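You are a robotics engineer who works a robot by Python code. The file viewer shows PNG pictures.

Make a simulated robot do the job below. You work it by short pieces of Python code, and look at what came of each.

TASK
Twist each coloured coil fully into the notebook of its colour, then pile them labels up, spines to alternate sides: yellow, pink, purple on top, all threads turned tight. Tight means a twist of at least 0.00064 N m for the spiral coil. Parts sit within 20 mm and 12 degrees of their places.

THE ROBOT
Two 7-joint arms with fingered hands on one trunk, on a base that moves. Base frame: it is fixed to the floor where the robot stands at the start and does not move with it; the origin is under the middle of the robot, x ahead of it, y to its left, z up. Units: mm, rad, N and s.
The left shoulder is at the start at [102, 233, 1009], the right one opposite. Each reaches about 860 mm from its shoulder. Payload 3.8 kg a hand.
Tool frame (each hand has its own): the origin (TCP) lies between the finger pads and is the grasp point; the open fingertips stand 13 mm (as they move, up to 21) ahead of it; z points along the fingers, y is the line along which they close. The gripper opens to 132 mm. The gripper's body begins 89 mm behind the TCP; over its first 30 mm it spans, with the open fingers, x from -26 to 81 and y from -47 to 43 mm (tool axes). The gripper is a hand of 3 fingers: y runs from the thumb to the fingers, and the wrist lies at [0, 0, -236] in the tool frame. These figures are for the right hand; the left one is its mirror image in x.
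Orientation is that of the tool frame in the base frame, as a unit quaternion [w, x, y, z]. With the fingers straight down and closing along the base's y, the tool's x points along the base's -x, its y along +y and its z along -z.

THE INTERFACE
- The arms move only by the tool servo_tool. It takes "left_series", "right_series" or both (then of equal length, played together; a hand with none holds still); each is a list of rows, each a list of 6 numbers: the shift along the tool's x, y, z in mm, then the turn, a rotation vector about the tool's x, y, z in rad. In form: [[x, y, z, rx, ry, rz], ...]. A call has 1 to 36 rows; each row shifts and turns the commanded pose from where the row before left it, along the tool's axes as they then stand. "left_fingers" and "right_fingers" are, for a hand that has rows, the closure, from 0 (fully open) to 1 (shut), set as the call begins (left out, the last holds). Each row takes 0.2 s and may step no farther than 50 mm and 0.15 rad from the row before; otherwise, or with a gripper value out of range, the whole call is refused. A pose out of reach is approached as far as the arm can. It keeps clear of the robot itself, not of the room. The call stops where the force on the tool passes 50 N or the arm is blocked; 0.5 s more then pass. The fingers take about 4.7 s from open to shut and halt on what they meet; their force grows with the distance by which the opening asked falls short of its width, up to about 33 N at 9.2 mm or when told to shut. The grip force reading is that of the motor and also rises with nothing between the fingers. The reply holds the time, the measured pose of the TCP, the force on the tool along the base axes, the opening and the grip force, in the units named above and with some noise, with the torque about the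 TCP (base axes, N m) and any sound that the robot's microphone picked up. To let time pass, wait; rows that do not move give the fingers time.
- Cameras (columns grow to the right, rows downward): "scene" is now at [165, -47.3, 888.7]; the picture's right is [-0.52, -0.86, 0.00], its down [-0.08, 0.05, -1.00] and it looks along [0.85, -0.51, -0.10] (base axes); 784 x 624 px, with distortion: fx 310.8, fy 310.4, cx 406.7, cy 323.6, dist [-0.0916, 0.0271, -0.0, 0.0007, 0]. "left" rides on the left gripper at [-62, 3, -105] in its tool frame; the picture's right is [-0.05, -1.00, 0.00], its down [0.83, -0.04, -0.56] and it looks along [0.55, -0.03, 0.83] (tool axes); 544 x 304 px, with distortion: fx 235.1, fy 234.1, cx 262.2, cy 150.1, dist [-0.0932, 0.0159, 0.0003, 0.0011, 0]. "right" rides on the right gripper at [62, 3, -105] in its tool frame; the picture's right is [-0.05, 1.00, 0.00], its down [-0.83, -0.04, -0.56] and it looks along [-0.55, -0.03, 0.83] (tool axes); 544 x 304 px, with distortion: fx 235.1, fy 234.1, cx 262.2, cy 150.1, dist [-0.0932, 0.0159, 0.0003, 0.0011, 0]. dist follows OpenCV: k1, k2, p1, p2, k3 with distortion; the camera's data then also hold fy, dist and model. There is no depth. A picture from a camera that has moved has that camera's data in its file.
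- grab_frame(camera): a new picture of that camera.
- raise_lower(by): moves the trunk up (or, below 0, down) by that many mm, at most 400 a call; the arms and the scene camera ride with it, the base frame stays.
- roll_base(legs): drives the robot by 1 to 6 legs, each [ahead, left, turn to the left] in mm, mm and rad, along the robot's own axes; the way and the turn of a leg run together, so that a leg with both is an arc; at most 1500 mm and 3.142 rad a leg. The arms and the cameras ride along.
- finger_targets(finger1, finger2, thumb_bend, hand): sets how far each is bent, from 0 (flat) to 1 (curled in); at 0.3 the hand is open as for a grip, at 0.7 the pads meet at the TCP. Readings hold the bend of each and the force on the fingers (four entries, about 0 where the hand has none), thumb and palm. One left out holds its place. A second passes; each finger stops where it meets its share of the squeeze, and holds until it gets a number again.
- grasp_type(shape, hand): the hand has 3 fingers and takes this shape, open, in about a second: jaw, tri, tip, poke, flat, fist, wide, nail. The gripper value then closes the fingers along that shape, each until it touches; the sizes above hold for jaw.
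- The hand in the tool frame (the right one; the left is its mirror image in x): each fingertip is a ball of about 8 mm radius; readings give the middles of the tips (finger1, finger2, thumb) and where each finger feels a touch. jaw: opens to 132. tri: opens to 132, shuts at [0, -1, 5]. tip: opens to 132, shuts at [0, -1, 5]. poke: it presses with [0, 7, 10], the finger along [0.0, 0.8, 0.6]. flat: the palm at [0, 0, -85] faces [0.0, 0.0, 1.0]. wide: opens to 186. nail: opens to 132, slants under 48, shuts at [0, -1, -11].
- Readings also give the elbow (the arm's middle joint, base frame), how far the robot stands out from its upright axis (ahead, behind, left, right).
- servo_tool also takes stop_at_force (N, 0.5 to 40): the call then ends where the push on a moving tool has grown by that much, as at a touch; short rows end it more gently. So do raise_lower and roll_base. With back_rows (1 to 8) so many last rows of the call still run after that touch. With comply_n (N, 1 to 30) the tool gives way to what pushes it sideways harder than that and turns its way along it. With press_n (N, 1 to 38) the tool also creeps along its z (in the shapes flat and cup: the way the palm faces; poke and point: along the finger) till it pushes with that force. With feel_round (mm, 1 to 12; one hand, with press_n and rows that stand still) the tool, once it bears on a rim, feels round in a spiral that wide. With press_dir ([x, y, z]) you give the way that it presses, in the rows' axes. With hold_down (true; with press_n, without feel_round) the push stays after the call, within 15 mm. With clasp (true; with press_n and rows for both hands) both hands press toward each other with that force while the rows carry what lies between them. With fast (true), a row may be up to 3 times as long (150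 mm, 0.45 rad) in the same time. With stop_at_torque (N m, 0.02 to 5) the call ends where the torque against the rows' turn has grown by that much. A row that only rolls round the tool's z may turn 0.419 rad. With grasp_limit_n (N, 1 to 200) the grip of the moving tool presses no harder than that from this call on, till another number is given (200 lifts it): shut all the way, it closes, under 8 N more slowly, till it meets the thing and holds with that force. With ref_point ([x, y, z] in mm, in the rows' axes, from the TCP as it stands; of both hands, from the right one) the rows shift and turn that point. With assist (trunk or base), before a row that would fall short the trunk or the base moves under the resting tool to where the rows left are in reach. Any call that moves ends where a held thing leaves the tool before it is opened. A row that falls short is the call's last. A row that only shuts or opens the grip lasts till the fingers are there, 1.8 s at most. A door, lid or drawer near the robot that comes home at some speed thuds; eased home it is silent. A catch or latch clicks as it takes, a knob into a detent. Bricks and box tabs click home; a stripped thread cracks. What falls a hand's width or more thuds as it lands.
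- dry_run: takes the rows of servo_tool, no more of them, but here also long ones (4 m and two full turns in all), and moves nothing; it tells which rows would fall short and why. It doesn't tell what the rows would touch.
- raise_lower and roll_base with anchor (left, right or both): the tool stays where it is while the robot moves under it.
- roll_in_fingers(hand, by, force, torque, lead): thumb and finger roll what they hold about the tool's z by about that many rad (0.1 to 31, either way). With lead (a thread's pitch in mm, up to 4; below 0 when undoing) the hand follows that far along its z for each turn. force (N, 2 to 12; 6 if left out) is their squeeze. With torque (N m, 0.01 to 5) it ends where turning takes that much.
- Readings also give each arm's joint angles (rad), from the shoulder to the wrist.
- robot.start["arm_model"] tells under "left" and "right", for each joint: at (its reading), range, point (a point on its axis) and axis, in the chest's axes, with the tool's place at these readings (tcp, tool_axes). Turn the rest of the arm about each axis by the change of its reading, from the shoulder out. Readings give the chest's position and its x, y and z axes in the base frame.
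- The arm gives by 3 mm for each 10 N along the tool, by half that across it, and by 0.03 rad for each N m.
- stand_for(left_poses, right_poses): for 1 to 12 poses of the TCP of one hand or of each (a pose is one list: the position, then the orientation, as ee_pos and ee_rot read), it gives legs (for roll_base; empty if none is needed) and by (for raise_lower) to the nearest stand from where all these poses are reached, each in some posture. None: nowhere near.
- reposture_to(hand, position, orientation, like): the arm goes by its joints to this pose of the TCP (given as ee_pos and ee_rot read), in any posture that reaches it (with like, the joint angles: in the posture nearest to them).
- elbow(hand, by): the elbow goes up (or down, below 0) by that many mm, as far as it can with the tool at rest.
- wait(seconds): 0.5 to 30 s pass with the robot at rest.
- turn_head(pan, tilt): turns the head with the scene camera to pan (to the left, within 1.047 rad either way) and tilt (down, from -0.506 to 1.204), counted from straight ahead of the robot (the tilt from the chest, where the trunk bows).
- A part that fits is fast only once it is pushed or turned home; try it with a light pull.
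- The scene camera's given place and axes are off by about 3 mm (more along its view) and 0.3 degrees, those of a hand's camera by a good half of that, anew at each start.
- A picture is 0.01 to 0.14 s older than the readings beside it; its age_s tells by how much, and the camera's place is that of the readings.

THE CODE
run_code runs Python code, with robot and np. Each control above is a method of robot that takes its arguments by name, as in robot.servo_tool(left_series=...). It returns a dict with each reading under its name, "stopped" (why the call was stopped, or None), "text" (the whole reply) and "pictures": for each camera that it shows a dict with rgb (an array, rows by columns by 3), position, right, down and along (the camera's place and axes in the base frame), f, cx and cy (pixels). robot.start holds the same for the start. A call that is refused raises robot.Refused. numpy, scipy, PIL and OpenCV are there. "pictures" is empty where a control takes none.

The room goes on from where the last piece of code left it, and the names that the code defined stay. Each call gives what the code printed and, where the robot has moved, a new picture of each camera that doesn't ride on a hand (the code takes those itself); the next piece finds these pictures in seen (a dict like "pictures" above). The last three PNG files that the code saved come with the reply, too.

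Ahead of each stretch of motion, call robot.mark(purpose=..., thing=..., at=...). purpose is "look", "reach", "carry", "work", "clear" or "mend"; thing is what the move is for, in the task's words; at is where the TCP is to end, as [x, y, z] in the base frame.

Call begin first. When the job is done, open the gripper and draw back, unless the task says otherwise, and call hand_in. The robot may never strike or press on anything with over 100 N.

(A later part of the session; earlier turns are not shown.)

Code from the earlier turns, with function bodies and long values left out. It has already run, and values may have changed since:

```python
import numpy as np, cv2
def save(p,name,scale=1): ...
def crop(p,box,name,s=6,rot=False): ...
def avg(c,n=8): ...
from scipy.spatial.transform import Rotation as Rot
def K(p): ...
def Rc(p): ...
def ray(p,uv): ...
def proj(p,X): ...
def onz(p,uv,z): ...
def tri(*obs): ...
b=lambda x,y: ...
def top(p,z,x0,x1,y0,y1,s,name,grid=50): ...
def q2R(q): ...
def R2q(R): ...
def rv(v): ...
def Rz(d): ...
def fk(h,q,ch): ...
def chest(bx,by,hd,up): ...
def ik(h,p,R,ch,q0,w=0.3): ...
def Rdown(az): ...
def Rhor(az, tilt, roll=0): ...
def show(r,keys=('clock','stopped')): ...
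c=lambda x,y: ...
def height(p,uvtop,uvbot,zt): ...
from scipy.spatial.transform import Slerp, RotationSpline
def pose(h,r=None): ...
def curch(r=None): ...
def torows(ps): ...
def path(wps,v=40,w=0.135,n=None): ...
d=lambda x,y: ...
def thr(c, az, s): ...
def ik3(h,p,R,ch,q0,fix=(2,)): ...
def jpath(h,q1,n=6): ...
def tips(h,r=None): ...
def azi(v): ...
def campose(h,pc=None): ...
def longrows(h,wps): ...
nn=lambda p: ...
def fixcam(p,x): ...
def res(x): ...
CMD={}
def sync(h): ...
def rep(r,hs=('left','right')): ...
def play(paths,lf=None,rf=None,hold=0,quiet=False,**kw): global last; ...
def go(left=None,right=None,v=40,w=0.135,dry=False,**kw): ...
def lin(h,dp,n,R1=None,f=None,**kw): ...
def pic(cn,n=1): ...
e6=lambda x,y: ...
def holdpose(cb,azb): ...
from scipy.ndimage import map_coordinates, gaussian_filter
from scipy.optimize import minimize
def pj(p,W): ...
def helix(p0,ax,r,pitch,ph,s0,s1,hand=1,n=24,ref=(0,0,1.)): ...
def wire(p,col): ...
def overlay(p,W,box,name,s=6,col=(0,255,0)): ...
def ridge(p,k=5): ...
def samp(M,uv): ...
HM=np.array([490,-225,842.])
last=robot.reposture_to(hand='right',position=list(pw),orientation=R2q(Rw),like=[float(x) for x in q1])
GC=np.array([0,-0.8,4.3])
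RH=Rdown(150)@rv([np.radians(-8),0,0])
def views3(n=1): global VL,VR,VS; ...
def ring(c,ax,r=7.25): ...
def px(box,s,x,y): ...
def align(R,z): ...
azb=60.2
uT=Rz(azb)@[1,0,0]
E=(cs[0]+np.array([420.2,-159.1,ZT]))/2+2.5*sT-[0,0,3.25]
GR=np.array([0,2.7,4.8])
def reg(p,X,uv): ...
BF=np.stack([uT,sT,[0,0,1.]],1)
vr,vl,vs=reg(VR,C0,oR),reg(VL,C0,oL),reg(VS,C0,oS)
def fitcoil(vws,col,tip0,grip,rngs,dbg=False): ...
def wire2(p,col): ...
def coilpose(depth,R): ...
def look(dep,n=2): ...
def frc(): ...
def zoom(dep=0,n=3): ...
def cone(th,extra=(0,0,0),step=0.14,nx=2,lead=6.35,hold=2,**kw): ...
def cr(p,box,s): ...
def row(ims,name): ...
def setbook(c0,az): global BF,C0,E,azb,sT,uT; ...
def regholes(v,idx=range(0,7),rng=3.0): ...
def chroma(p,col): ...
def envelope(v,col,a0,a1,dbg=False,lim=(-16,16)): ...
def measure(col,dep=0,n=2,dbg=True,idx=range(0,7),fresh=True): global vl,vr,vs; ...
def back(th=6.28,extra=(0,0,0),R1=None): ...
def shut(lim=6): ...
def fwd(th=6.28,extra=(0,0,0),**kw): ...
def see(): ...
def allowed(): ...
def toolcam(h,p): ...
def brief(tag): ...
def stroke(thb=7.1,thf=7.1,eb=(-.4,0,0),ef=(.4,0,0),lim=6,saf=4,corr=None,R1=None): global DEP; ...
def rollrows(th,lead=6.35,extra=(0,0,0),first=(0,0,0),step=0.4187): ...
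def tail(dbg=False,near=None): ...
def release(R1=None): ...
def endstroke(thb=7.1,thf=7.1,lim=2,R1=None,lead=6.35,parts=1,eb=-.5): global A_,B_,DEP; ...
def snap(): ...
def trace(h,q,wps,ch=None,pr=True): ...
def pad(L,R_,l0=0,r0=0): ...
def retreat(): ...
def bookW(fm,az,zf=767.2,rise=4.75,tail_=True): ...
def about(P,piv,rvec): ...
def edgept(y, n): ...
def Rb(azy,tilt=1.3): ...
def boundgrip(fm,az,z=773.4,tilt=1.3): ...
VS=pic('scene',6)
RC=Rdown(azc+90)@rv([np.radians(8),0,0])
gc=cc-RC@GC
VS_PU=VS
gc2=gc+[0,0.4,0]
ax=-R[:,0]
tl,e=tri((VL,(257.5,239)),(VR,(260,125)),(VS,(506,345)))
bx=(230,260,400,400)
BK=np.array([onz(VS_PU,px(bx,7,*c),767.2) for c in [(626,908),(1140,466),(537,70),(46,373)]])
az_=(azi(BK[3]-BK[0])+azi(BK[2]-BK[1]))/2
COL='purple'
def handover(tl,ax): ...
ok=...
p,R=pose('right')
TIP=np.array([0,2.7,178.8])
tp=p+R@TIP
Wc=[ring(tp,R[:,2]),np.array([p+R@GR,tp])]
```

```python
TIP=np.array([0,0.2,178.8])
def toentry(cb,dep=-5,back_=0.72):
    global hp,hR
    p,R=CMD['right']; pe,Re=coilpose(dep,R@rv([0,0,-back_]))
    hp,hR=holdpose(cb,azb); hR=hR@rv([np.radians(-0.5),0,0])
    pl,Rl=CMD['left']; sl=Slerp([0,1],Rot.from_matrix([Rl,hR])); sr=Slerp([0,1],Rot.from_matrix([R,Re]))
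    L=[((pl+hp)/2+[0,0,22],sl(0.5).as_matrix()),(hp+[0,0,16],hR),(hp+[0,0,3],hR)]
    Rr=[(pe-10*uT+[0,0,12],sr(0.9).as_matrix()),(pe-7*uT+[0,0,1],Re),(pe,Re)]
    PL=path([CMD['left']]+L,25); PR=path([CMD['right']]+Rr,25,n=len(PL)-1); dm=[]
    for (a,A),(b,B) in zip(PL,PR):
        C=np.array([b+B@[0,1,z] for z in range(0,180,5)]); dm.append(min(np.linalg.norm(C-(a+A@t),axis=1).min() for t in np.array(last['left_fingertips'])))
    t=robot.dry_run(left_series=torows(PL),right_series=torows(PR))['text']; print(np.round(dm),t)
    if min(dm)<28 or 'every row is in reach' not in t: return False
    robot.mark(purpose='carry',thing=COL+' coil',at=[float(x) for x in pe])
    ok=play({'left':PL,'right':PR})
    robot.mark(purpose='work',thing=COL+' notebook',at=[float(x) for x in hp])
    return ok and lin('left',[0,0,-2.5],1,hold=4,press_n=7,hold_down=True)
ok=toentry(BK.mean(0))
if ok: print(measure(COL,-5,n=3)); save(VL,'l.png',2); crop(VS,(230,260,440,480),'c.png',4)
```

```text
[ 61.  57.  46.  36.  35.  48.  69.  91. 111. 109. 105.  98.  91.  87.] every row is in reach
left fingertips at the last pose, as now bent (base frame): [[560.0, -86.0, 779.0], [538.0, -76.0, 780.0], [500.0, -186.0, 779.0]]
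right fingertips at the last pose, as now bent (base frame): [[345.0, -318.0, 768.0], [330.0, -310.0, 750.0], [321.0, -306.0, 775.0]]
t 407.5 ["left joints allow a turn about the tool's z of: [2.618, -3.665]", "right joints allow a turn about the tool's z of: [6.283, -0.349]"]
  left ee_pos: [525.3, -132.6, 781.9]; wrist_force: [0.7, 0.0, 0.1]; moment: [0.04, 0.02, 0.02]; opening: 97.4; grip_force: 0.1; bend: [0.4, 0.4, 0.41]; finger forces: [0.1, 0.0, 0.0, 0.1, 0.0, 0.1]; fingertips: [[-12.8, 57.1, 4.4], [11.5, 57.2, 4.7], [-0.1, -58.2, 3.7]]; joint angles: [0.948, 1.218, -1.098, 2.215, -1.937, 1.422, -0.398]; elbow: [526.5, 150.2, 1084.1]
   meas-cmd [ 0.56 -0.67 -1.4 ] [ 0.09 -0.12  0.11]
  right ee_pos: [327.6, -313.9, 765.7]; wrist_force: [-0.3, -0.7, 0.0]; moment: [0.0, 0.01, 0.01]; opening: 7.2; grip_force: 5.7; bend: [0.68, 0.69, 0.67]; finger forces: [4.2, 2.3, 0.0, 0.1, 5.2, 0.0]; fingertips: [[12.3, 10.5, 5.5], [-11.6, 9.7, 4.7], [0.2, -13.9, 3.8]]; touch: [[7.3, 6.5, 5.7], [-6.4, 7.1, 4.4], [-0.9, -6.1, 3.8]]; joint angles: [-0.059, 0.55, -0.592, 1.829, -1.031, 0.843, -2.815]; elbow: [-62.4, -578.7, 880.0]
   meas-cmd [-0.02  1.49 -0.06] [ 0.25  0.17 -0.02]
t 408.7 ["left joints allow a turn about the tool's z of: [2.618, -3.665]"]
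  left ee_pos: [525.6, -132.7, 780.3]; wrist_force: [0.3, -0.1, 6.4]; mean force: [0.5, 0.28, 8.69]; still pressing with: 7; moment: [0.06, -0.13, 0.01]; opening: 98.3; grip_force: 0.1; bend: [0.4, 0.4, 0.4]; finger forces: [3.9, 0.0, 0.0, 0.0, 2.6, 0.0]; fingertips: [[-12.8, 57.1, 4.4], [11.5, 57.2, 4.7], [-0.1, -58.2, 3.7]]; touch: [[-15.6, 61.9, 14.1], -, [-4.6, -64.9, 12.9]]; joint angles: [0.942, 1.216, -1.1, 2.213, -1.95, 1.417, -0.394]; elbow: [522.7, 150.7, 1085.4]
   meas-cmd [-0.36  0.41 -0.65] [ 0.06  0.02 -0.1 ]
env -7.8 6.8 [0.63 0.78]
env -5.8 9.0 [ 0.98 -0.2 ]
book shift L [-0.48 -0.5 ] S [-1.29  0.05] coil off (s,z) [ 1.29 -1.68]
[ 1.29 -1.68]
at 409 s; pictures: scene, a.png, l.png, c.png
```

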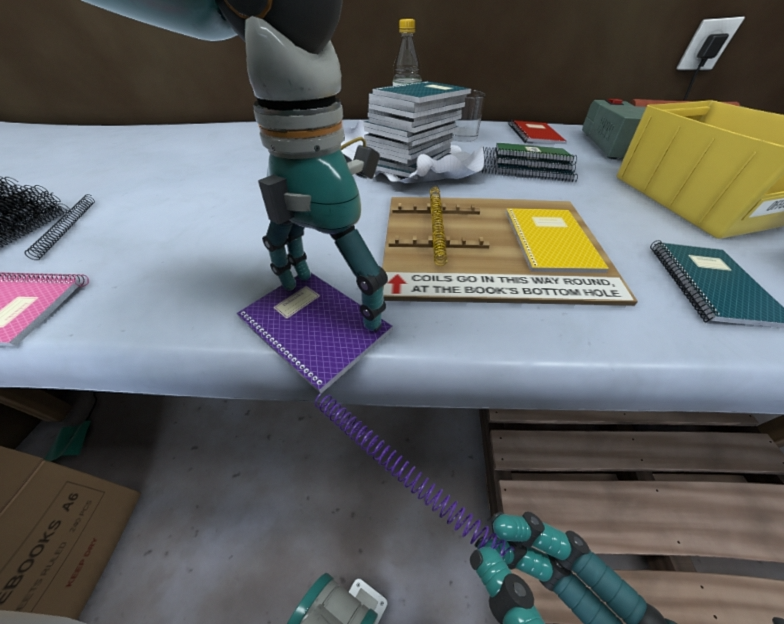

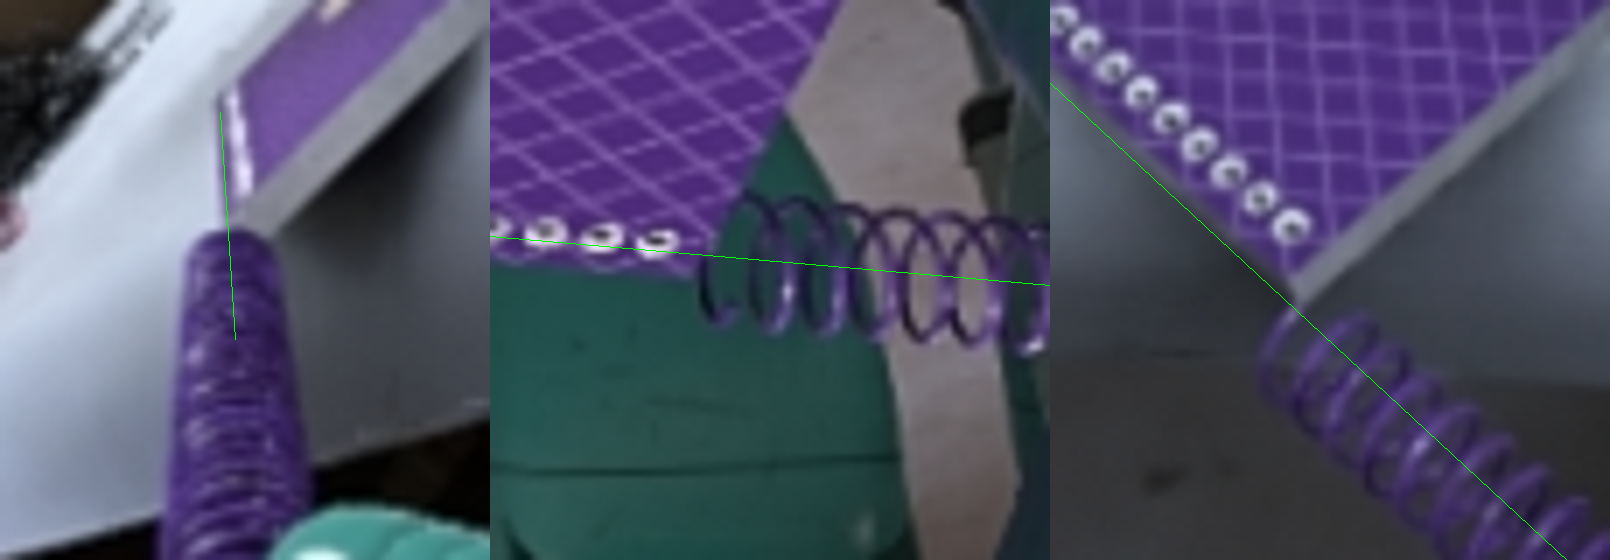

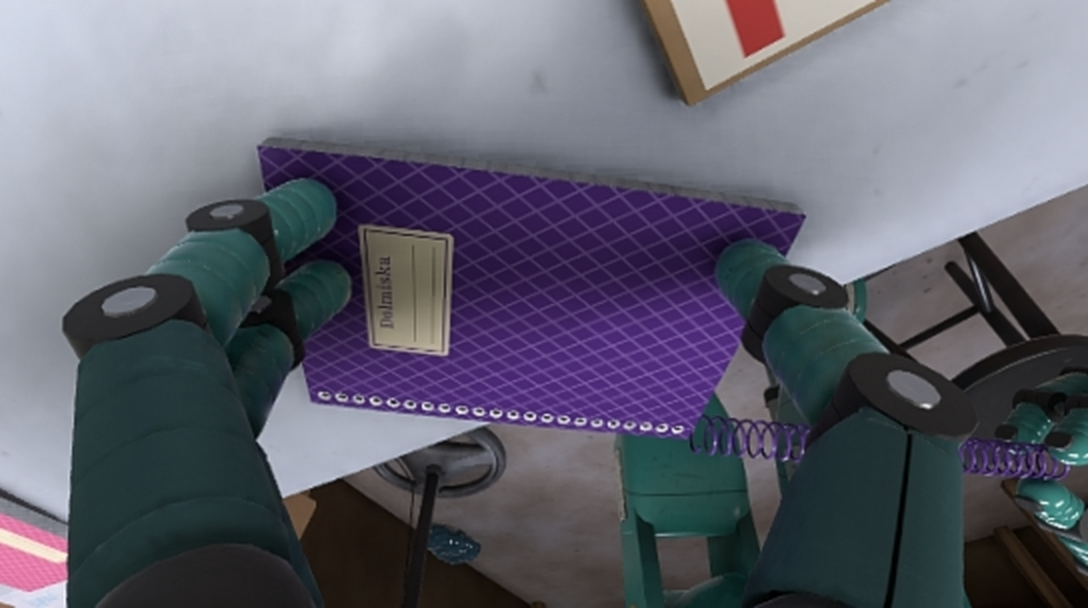

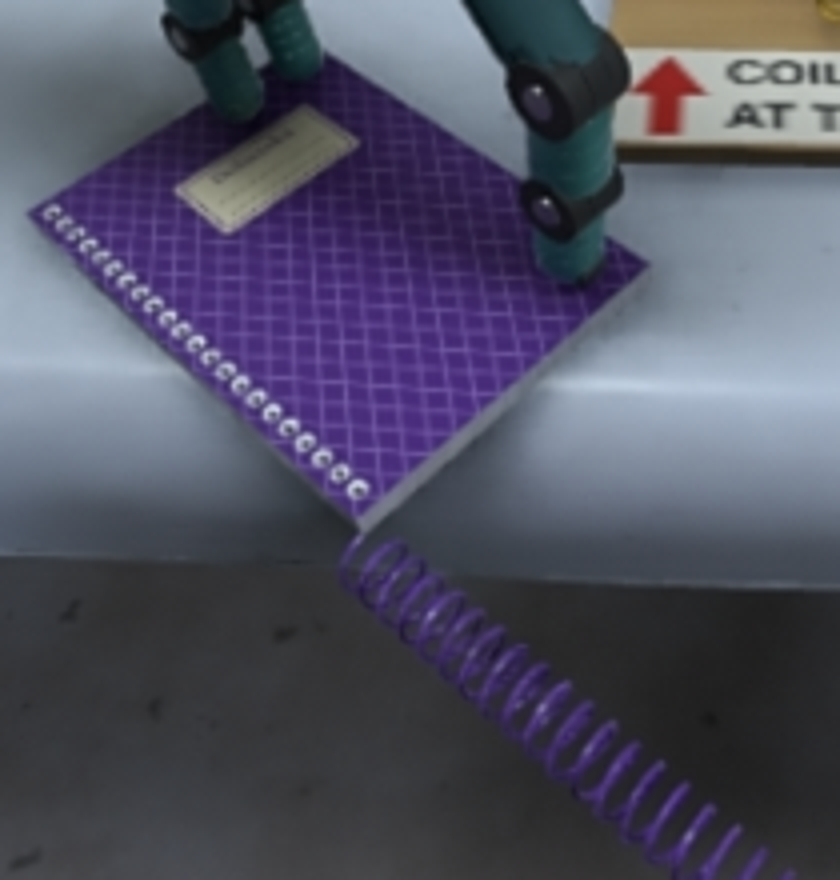

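```python
PH0=np.pi/2-2*np.pi*6.4/6.35
def fithelix(off,s1=-8,s0=-32):
    Ms=[gaussian_filter(np.minimum(chroma(v,COL),0.2),0.6) for v in (vl,vs)]
    def sc(x): 
        H=helix(E+BF@np.array(x),uT,7.25,6.35,PH0,s0,s1); return -sum(samp(M,pj(v,H)).mean()/M.max() for M,v in zip(Ms,(vl,vs)))
    x0=min([(a,off[0],off[1]) for a in np.arange(-3.2,3.2,.4)],key=sc)
    x=minimize(sc,x0,method='Nelder-Mead',options=dict(initial_simplex=np.array(x0)+np.r_[np.zeros((1,3)),.4*np.eye(3)])).x
    return x
def showhelix(x,s1):
    H=helix(E+BF@np.array(x),uT,7.25,6.35,PH0,-30,s1)
    row([overlay(vl,H,(325,195,385,240),None,12),overlay(vs,H,(300,375,355,420),None,12)],'a.png')
x=fithelix([1.29,-1.68]); print(x); showhelix(x,-1.55)
```

```text
[-3.13  1.2  -1.61]
at 409 s; pictures: a.png
```

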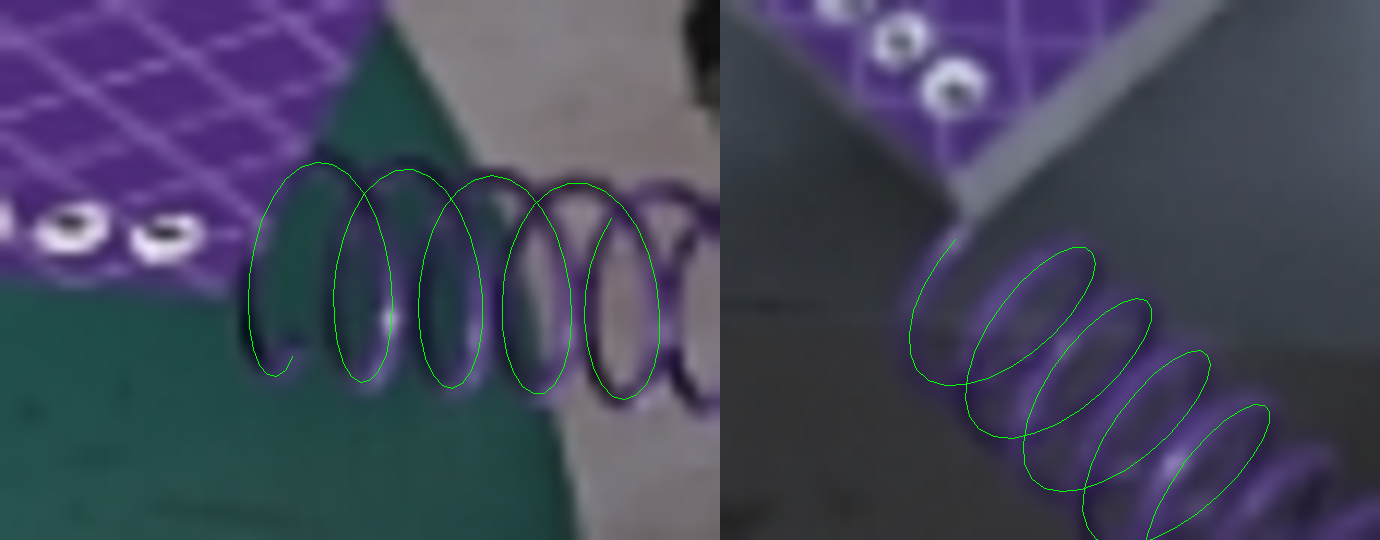

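```python
def tipview(T,name='r.png'):
    v=toolcam('right',robot.grab_frame(camera='right')['pictures']['right']); t=np.linspace(0,2*np.pi,33); cs=np.stack([np.cos(t),np.sin(t),0*t],1)
    g,s_=tail(); print('tail',g,s_)
    overlay(v,[np.array(T)-[0,0,1.5]+8*cs,np.r_[g,-3]+7.25*cs],(225,40,305,160),name,9); return v
v=tipview(TIP); o,dd=ray(v,(262.5,63.5)); print(o+dd*(177.3-o[2])/dd[2]); p,R=CMD['right']; print(R.T@BF@[0,1.25,-1.65], BF.T@R[:,2])
p2,R2=pose('right'); print(BF.T@(p2+R2@TIP-E)); p2,R2=campose('right'); print(BF.T@(p2+R2@TIP-E))
```

```text
tail [0.24 2.12] 0.1761317628638802
[ -4.16   1.34 177.3 ]
[-2.07  0.13  0.  ] [ 1.   -0.01 -0.01]
[-4.71  2.03  0.4 ]
[-4.35  0.44  1.21]
at 409 s; pictures: r.png
```

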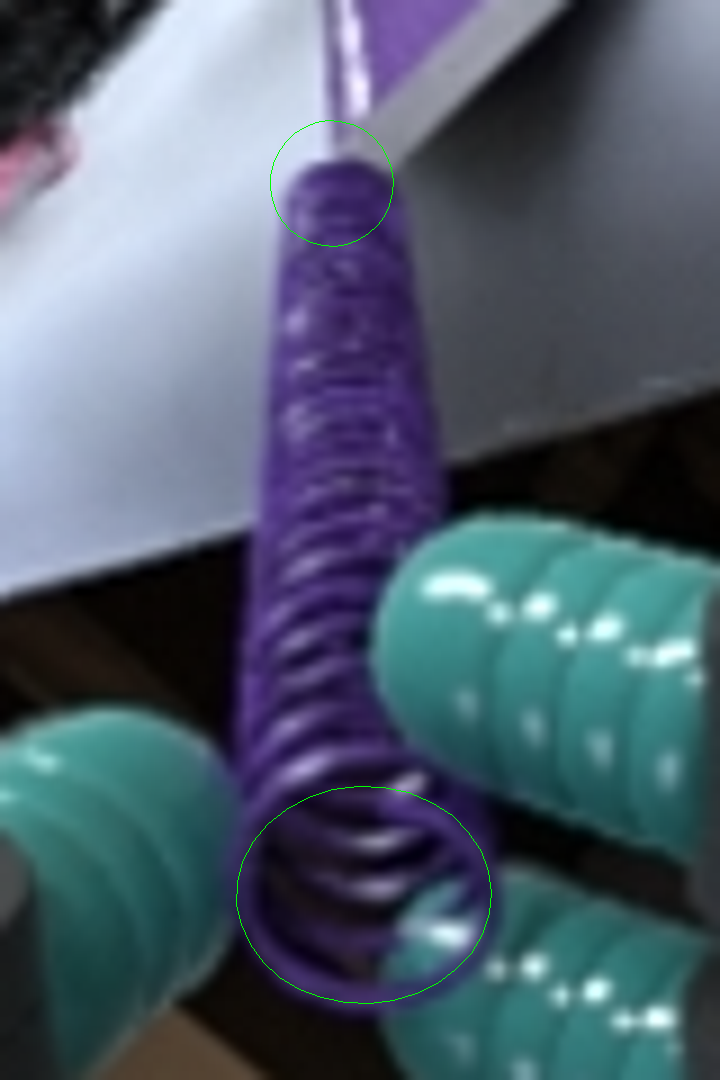

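```python
TIP=np.array([-3.2,1.4,178.8]); G0=np.array([0.2,2.1,-3.])
def cone2(th,extra=(0,0,0),nx=3,lead=6.35,step=0.145,hold=2,**kw):
    p,R=CMD['right']; t0=p+R@TIP; n=int(np.ceil(abs(th)/step)); ps=[(p,R)]
    a=R@(TIP-G0); v=np.cross(a/np.linalg.norm(a),uT)
    for i in range(1,n+1):
        a_=th*i/n; k=min(1,i/nx); Ri=rv(uT*a_)@rv(v*k)@R; ti=t0+uT*lead*a_/2/np.pi+BF@np.array(extra,float)*k; ps.append((ti-Ri@TIP,Ri))
    ok=play({'right':ps},hold=hold,quiet=True,**kw); brief('cone'); return ok
robot.mark(purpose='work',thing='purple coil',at=[float(x) for x in E-27*uT])
ok=cone2(2.6,(2.7,-1.25,1.65),stop_at_force=3)
off=measure(COL,1,n=3); x=fithelix(off,-3,-28); print(x); import shutil; shutil.copy('a.png','b.png'); showhelix(x,1.2)
```

```text
cone t 412.9 F [-1.5 -0.2  0.4] ff [5.0, 3.3, 6.5] op 7.3 q5-7 [-0.288, 0.559, -0.764] L [3.2, 0.0, 3.8] []
env -10.4 4.8 [0.62 0.78]
env -14.0 1.0 [ 0.98 -0.2 ]
book shift L [1.33 1.57] S [-0.53  0.52] coil off (s,z) [-6.33  1.48]
[-1.32 -6.12  1.3 ]
at 413 s; pictures: scene, b.png, a.png
```

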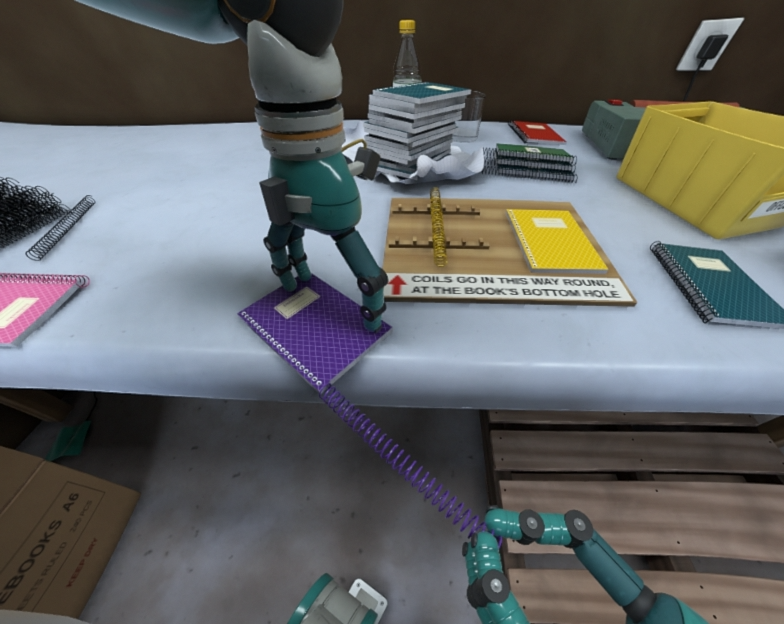

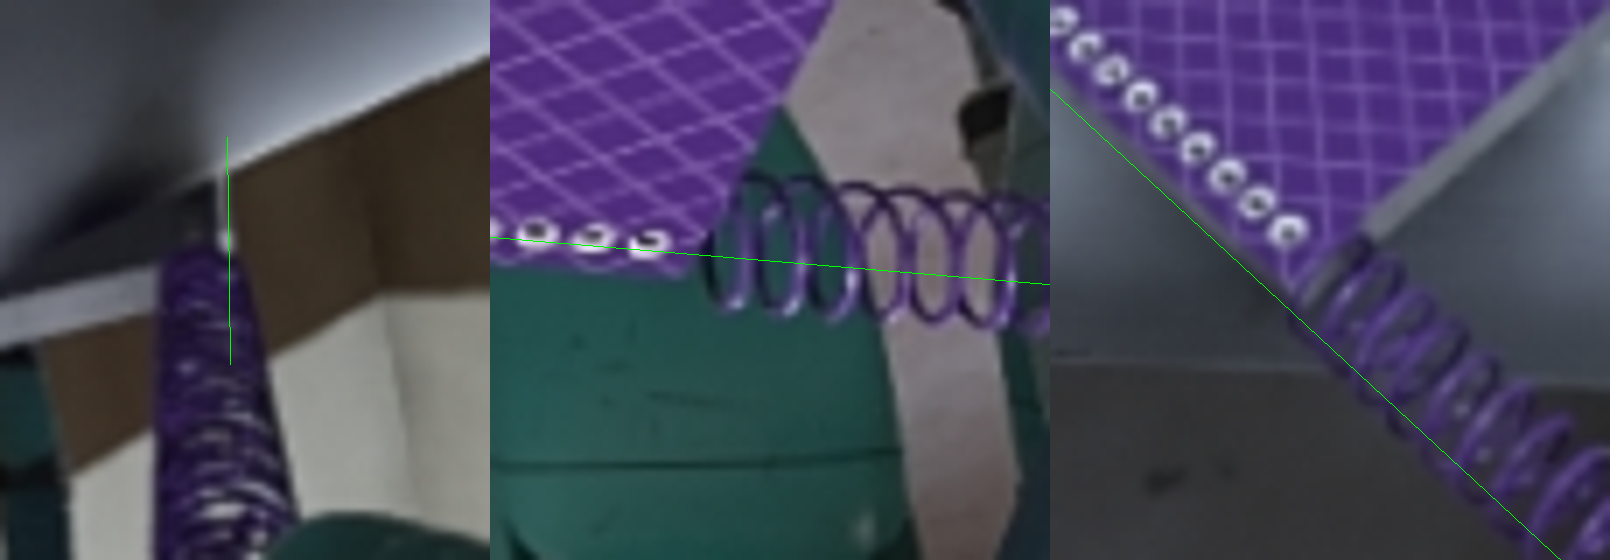

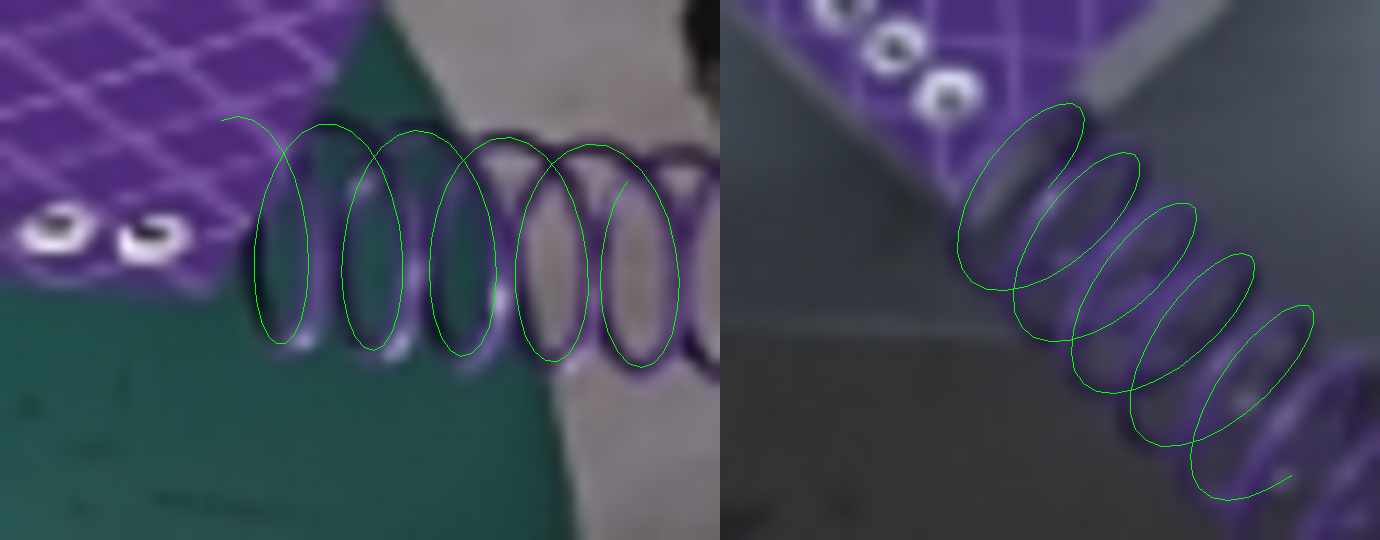

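```python
v=tipview(TIP); p,R=CMD['right']; print(BF.T@(p+R@TIP-E), (BF.T@R).round(2))
p2,R2=pose('right'); print(BF.T@(p2+R2@TIP-E),BF.T@(p2-p)); p2,R2=campose('right'); print(BF.T@(p2+R2@TIP-E),BF.T@(p2-p)); print(last['right_fingertips'],last['right_touch'])
```

```text
tail [-0.11  2.2 ] 0.07842069720048615
[ 0.31 -0.07 -1.56] [[-0.02 -0.    1.  ]
 [ 0.17  0.99  0.01]
 [-0.99  0.17 -0.02]]
[ 0.47  1.12 -0.99] [0.16 1.14 0.02]
[ 1.81  0.34 -0.07] [1.49 0.97 1.34]
[[12.9, 9.3, 4.3], [-11.6, 9.7, 4.7], [-0.2, -13.4, 4.1]] [[7.0, 6.3, 5.2], [-6.9, 7.1, 5.1], [-0.9, -6.7, 3.8]]
at 413 s; pictures: r.png
```

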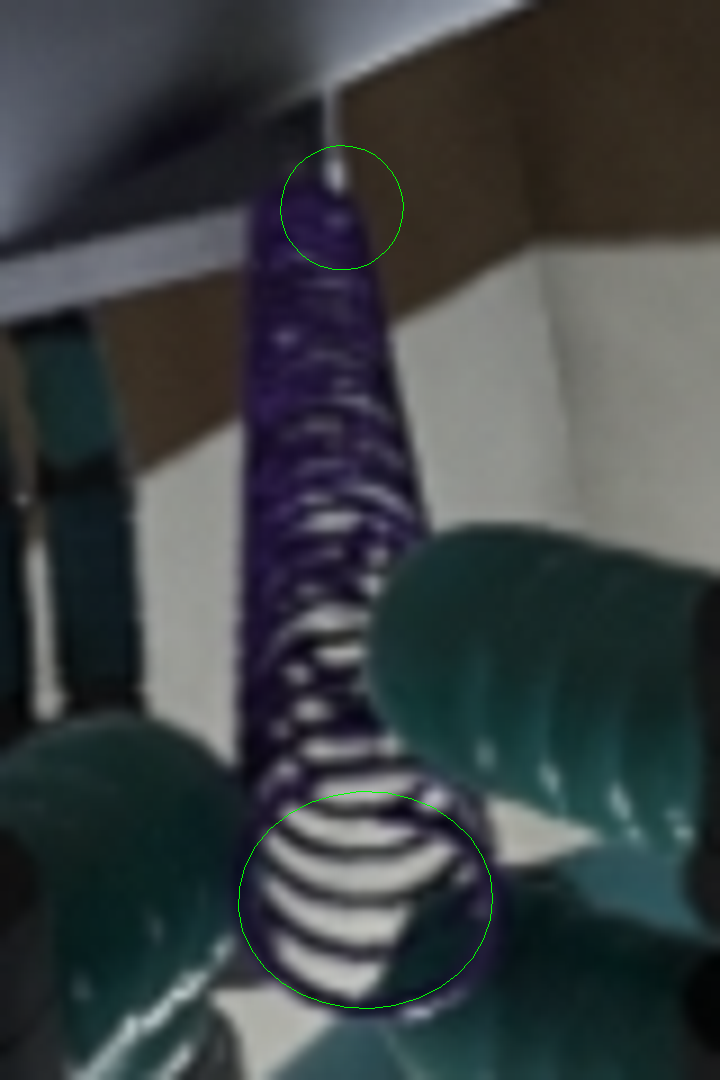

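```python
ok=lin('right',BF@[-1.6,3.0,-0.7],2,hold=3,quiet=True); brief('ease')
off=measure(COL,0,n=3); shutil.copy('a.png','b.png'); x=fithelix(off,-3,-28); print(x); showhelix(x,1.2); v=tipview(TIP)
```

```text
ease t 414.0 F [-0.3  0.2  0. ] ff [5.2, 3.2, 6.5] op 7.2 q5-7 [-0.29, 0.56, -0.771] L [3.9, 0.0, 3.1] []
env -10.6 4.0 [0.63 0.78]
env -8.4 6.6 [ 0.98 -0.2 ]
book shift L [1.22 1.5 ] S [-0.79  0.43] coil off (s,z) [-1.53 -3.  ]
[-2.02 -1.84 -3.2 ]
tail [0.09 2.14] 0.06826762572898579
at 414 s; pictures: scene, b.png, a.png, r.png
```

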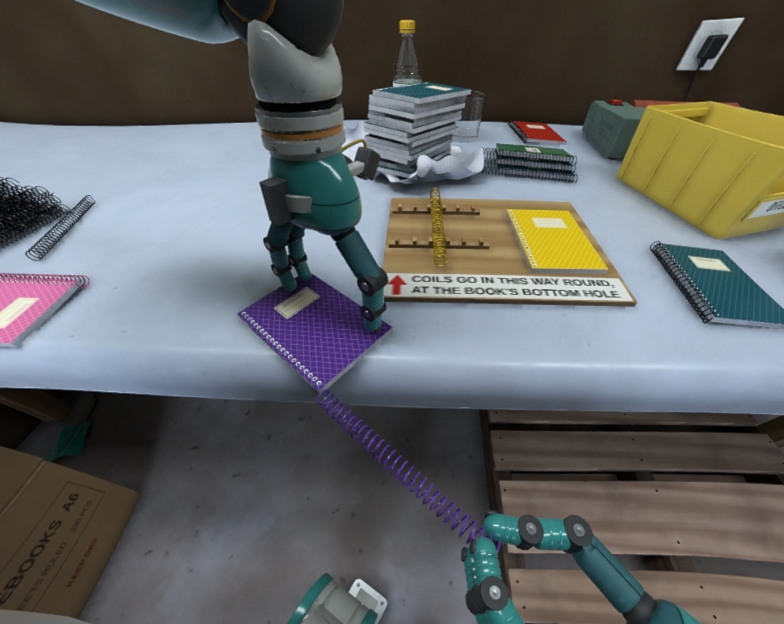

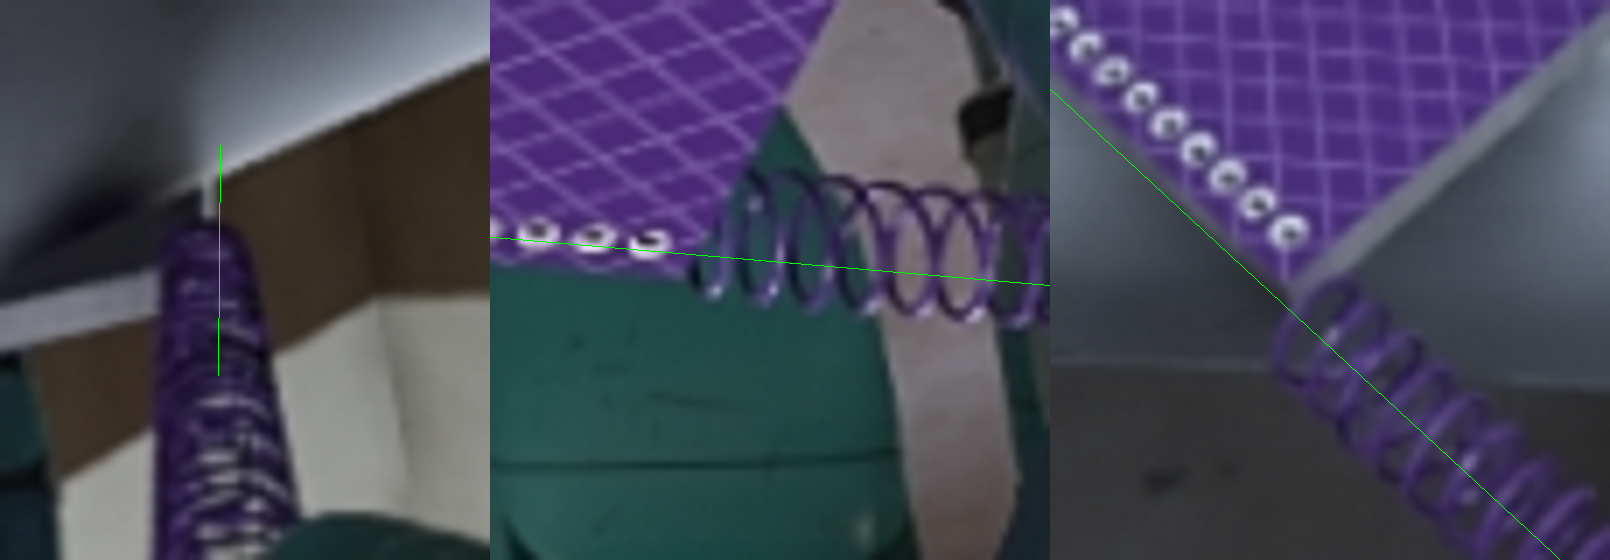

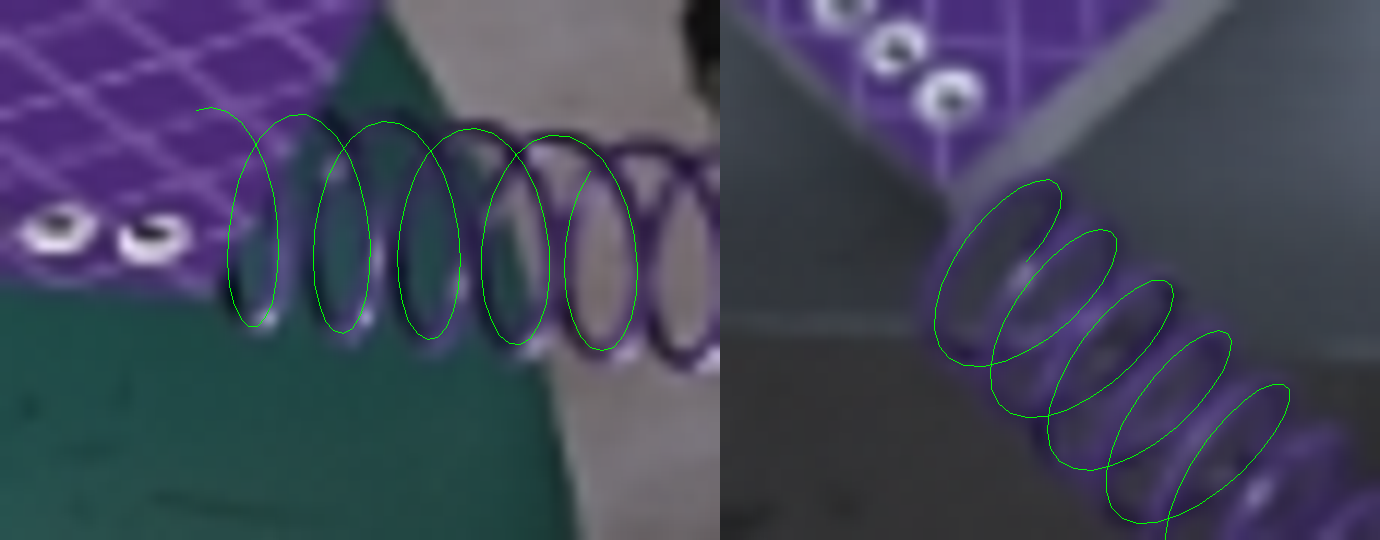

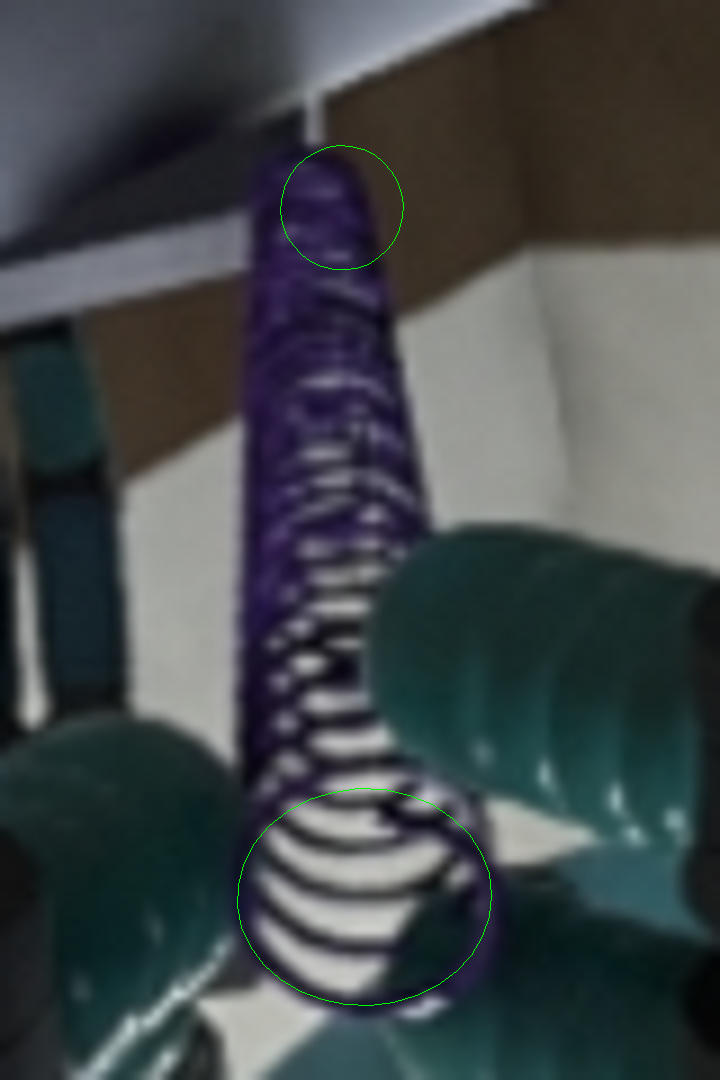

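```python
TIP=np.array([-1.8,-2.7,178.8])
p,R=CMD['right']; ok=play({'right':[(p,R),(p+BF@[0,1.9,2.9],R),(p+BF@[0.3,1.9,2.9],R)]},hold=1,quiet=True); brief('ctr')
off=measure(COL,0,n=2)
if np.linalg.norm(off)<1.6:
    ok=cone2(0.87,(0.4,-off[0]*.7,-off[1]*.7),nx=1,hold=3,stop_at_force=3)
    off=measure(COL,1,n=3)
shutil.copy('a.png','b.png'); x=fithelix(off,-3,-28); print(x); showhelix(x,2.1)
```

```text
ctr t 414.7 F [ 0.6 -0.5  0.3] ff [5.1, 3.2, 6.6] op 7.2 q5-7 [-0.291, 0.552, -0.77] L [4.7, 0.1, 2.6] []
env -7.2 7.2 [0.63 0.78]
env -7.8 7.2 [ 0.98 -0.2 ]
book shift L [1.2  1.55] S [-0.65  0.37] coil off (s,z) [-0.26  0.21]
cone t 416.9 F [-0.2  0.  -0. ] ff [5.1, 3.2, 6.7] op 7.2 q5-7 [0.028, 0.602, -0.168] L [3.4, 0.0, 3.2] []
env -8.6 6.2 [0.63 0.78]
env -8.8 6.2 [ 0.98 -0.2 ]
book shift L [ 0.64 -0.34] S [-0.47  0.48] coil off (s,z) [-1.41 -0.4 ]
[-2.12 -1.5  -0.9 ]
at 417 s; pictures: scene, b.png, a.png
```

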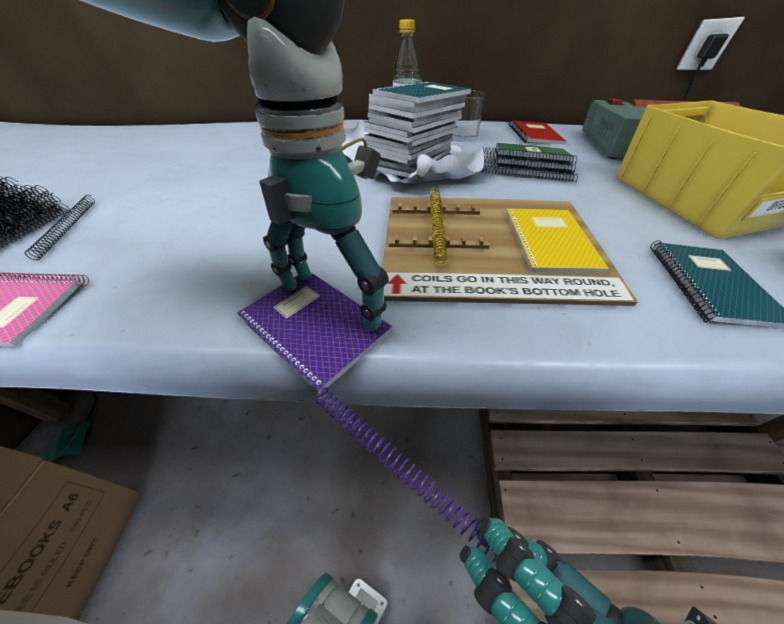

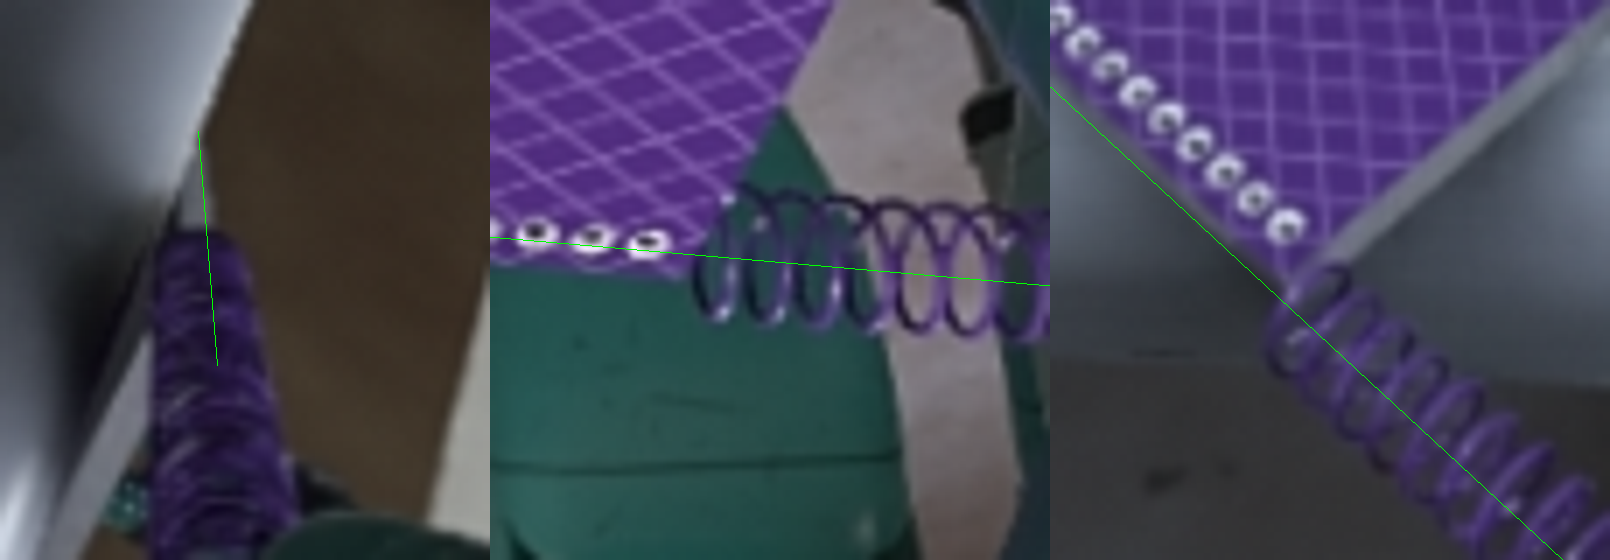

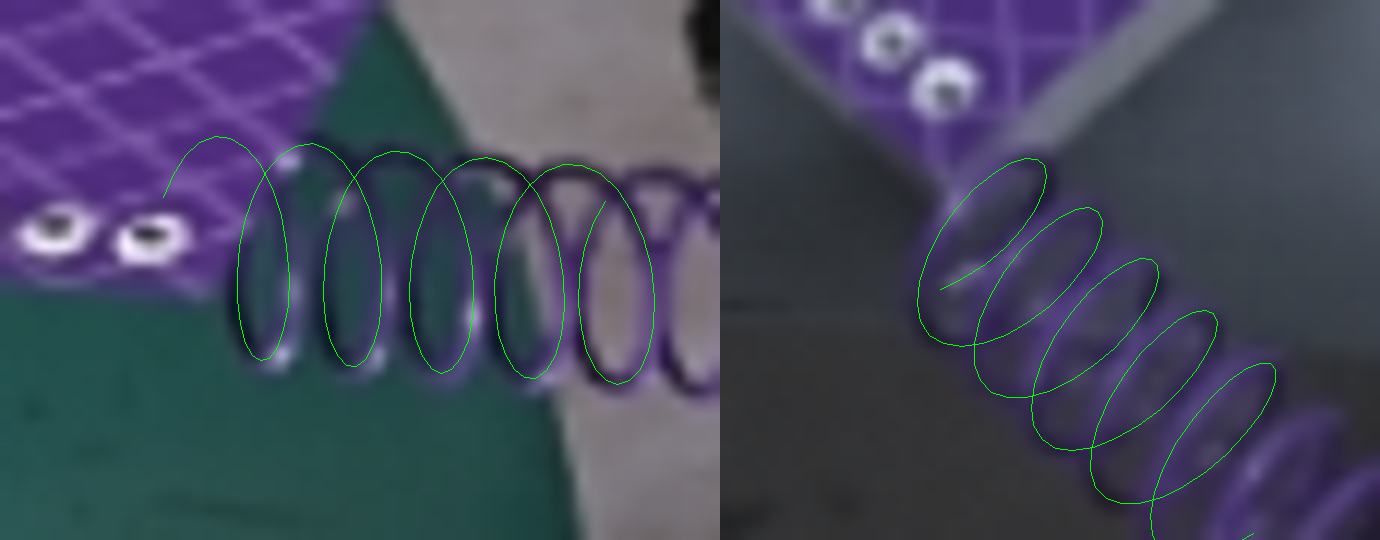

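```python
ok=cone2(0.87,(0.3,1.3,0.5),nx=1,hold=3,stop_at_force=3)
off=measure(COL,1,n=3)
shutil.copy('a.png','b.png'); x=fithelix(off,-3,-28); print(x); showhelix(x,3.0)
```

```text
cone t 419.3 F [-1.1 -0.1 -0.2] ff [5.2, 3.3, 6.6] op 7.1 q5-7 [0.354, 0.63, 0.415] L [6.0, 0.0, 2.4] []
env -8.8 6.0 [0.63 0.78]
env -7.8 7.2 [ 0.98 -0.2 ]
book shift L [ 0.59 -0.2 ] S [-0.16  0.69] coil off (s,z) [-0.58 -1.33]
[-2.92 -0.71 -1.79]
at 419 s; pictures: scene, b.png, a.png
```

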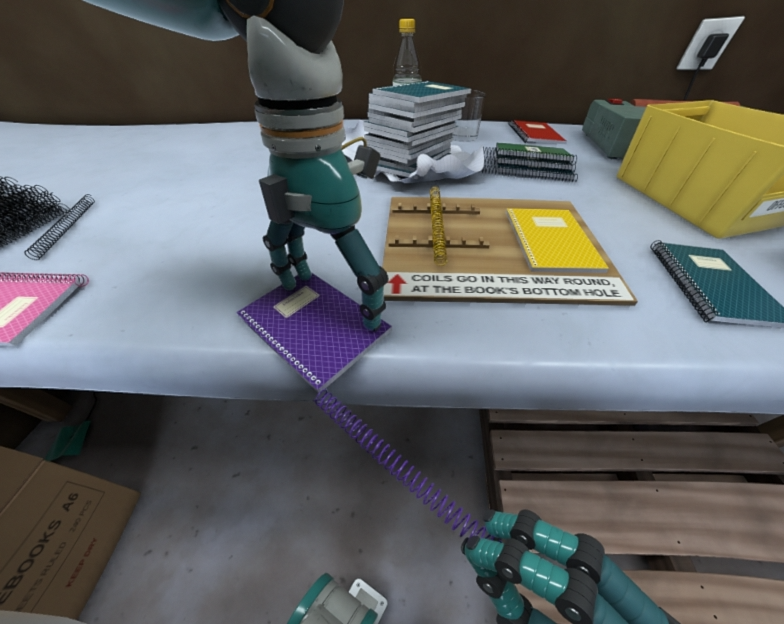

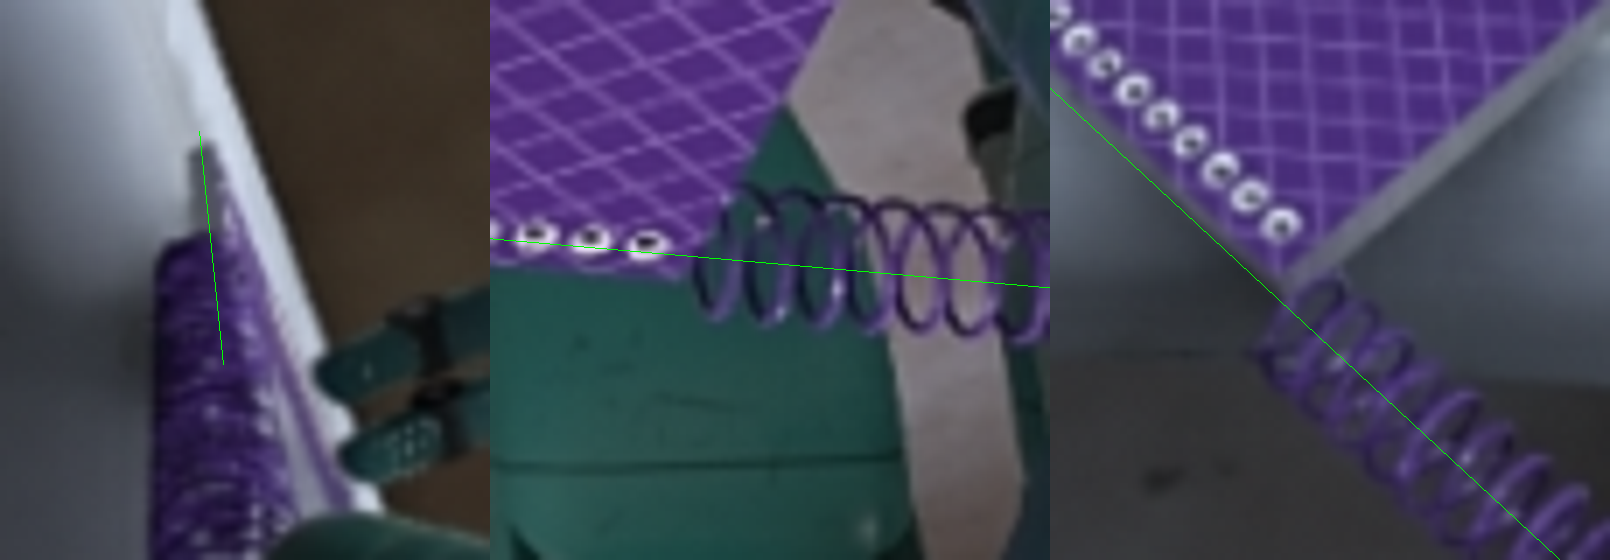

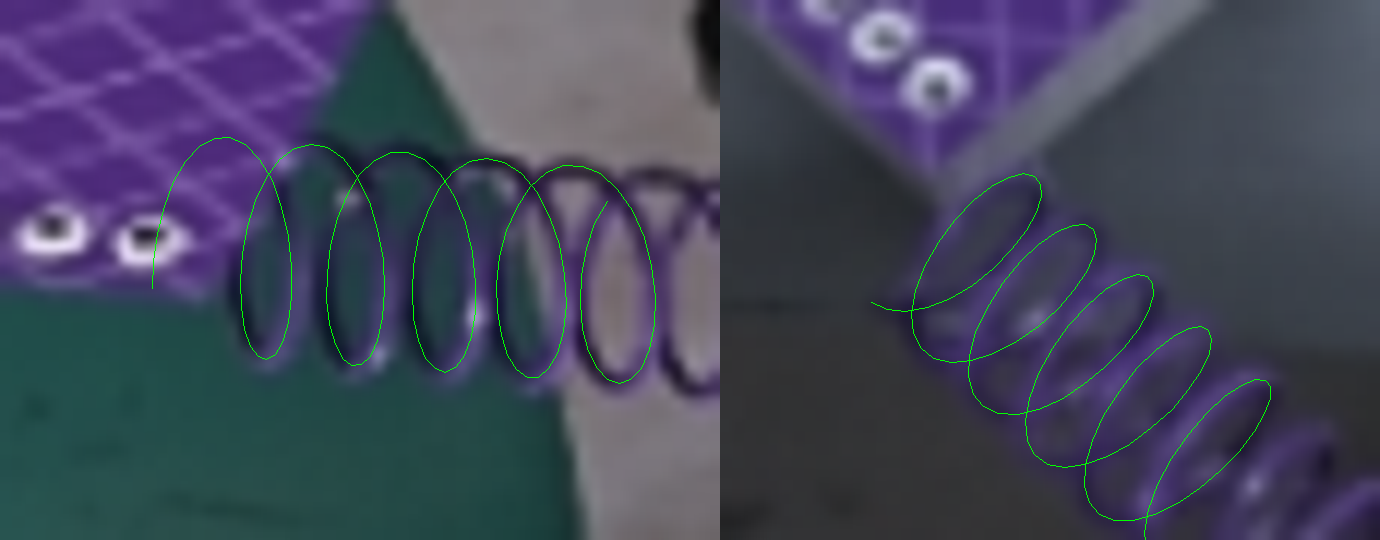

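```python
ok=cone2(0.435,(-0.1,0.6,1.5),nx=1,lead=0,hold=3,stop_at_force=3)
off=measure(COL,1,n=3)
shutil.copy('a.png','b.png'); x=fithelix(off,-3,-28); print(x); showhelix(x,3.4); v=tipview(TIP)
```

```text
cone t 420.8 F [-1.  -0.3 -0.2] ff [5.0, 3.2, 6.8] op 7.1 q5-7 [0.49, 0.646, 0.733] L [4.4, 0.0, 3.7] []
env -7.0 7.6 [0.63 0.78]
env -6.6 8.4 [ 0.98 -0.2 ]
book shift L [0.45 0.47] S [0.16 0.79] coil off (s,z) [ 0.86 -0.3 ]
[ 2.97  0.91 -0.81]
tail [-0.24  2.19] 0.10191319091052602
at 421 s; pictures: scene, b.png, a.png, r.png
```

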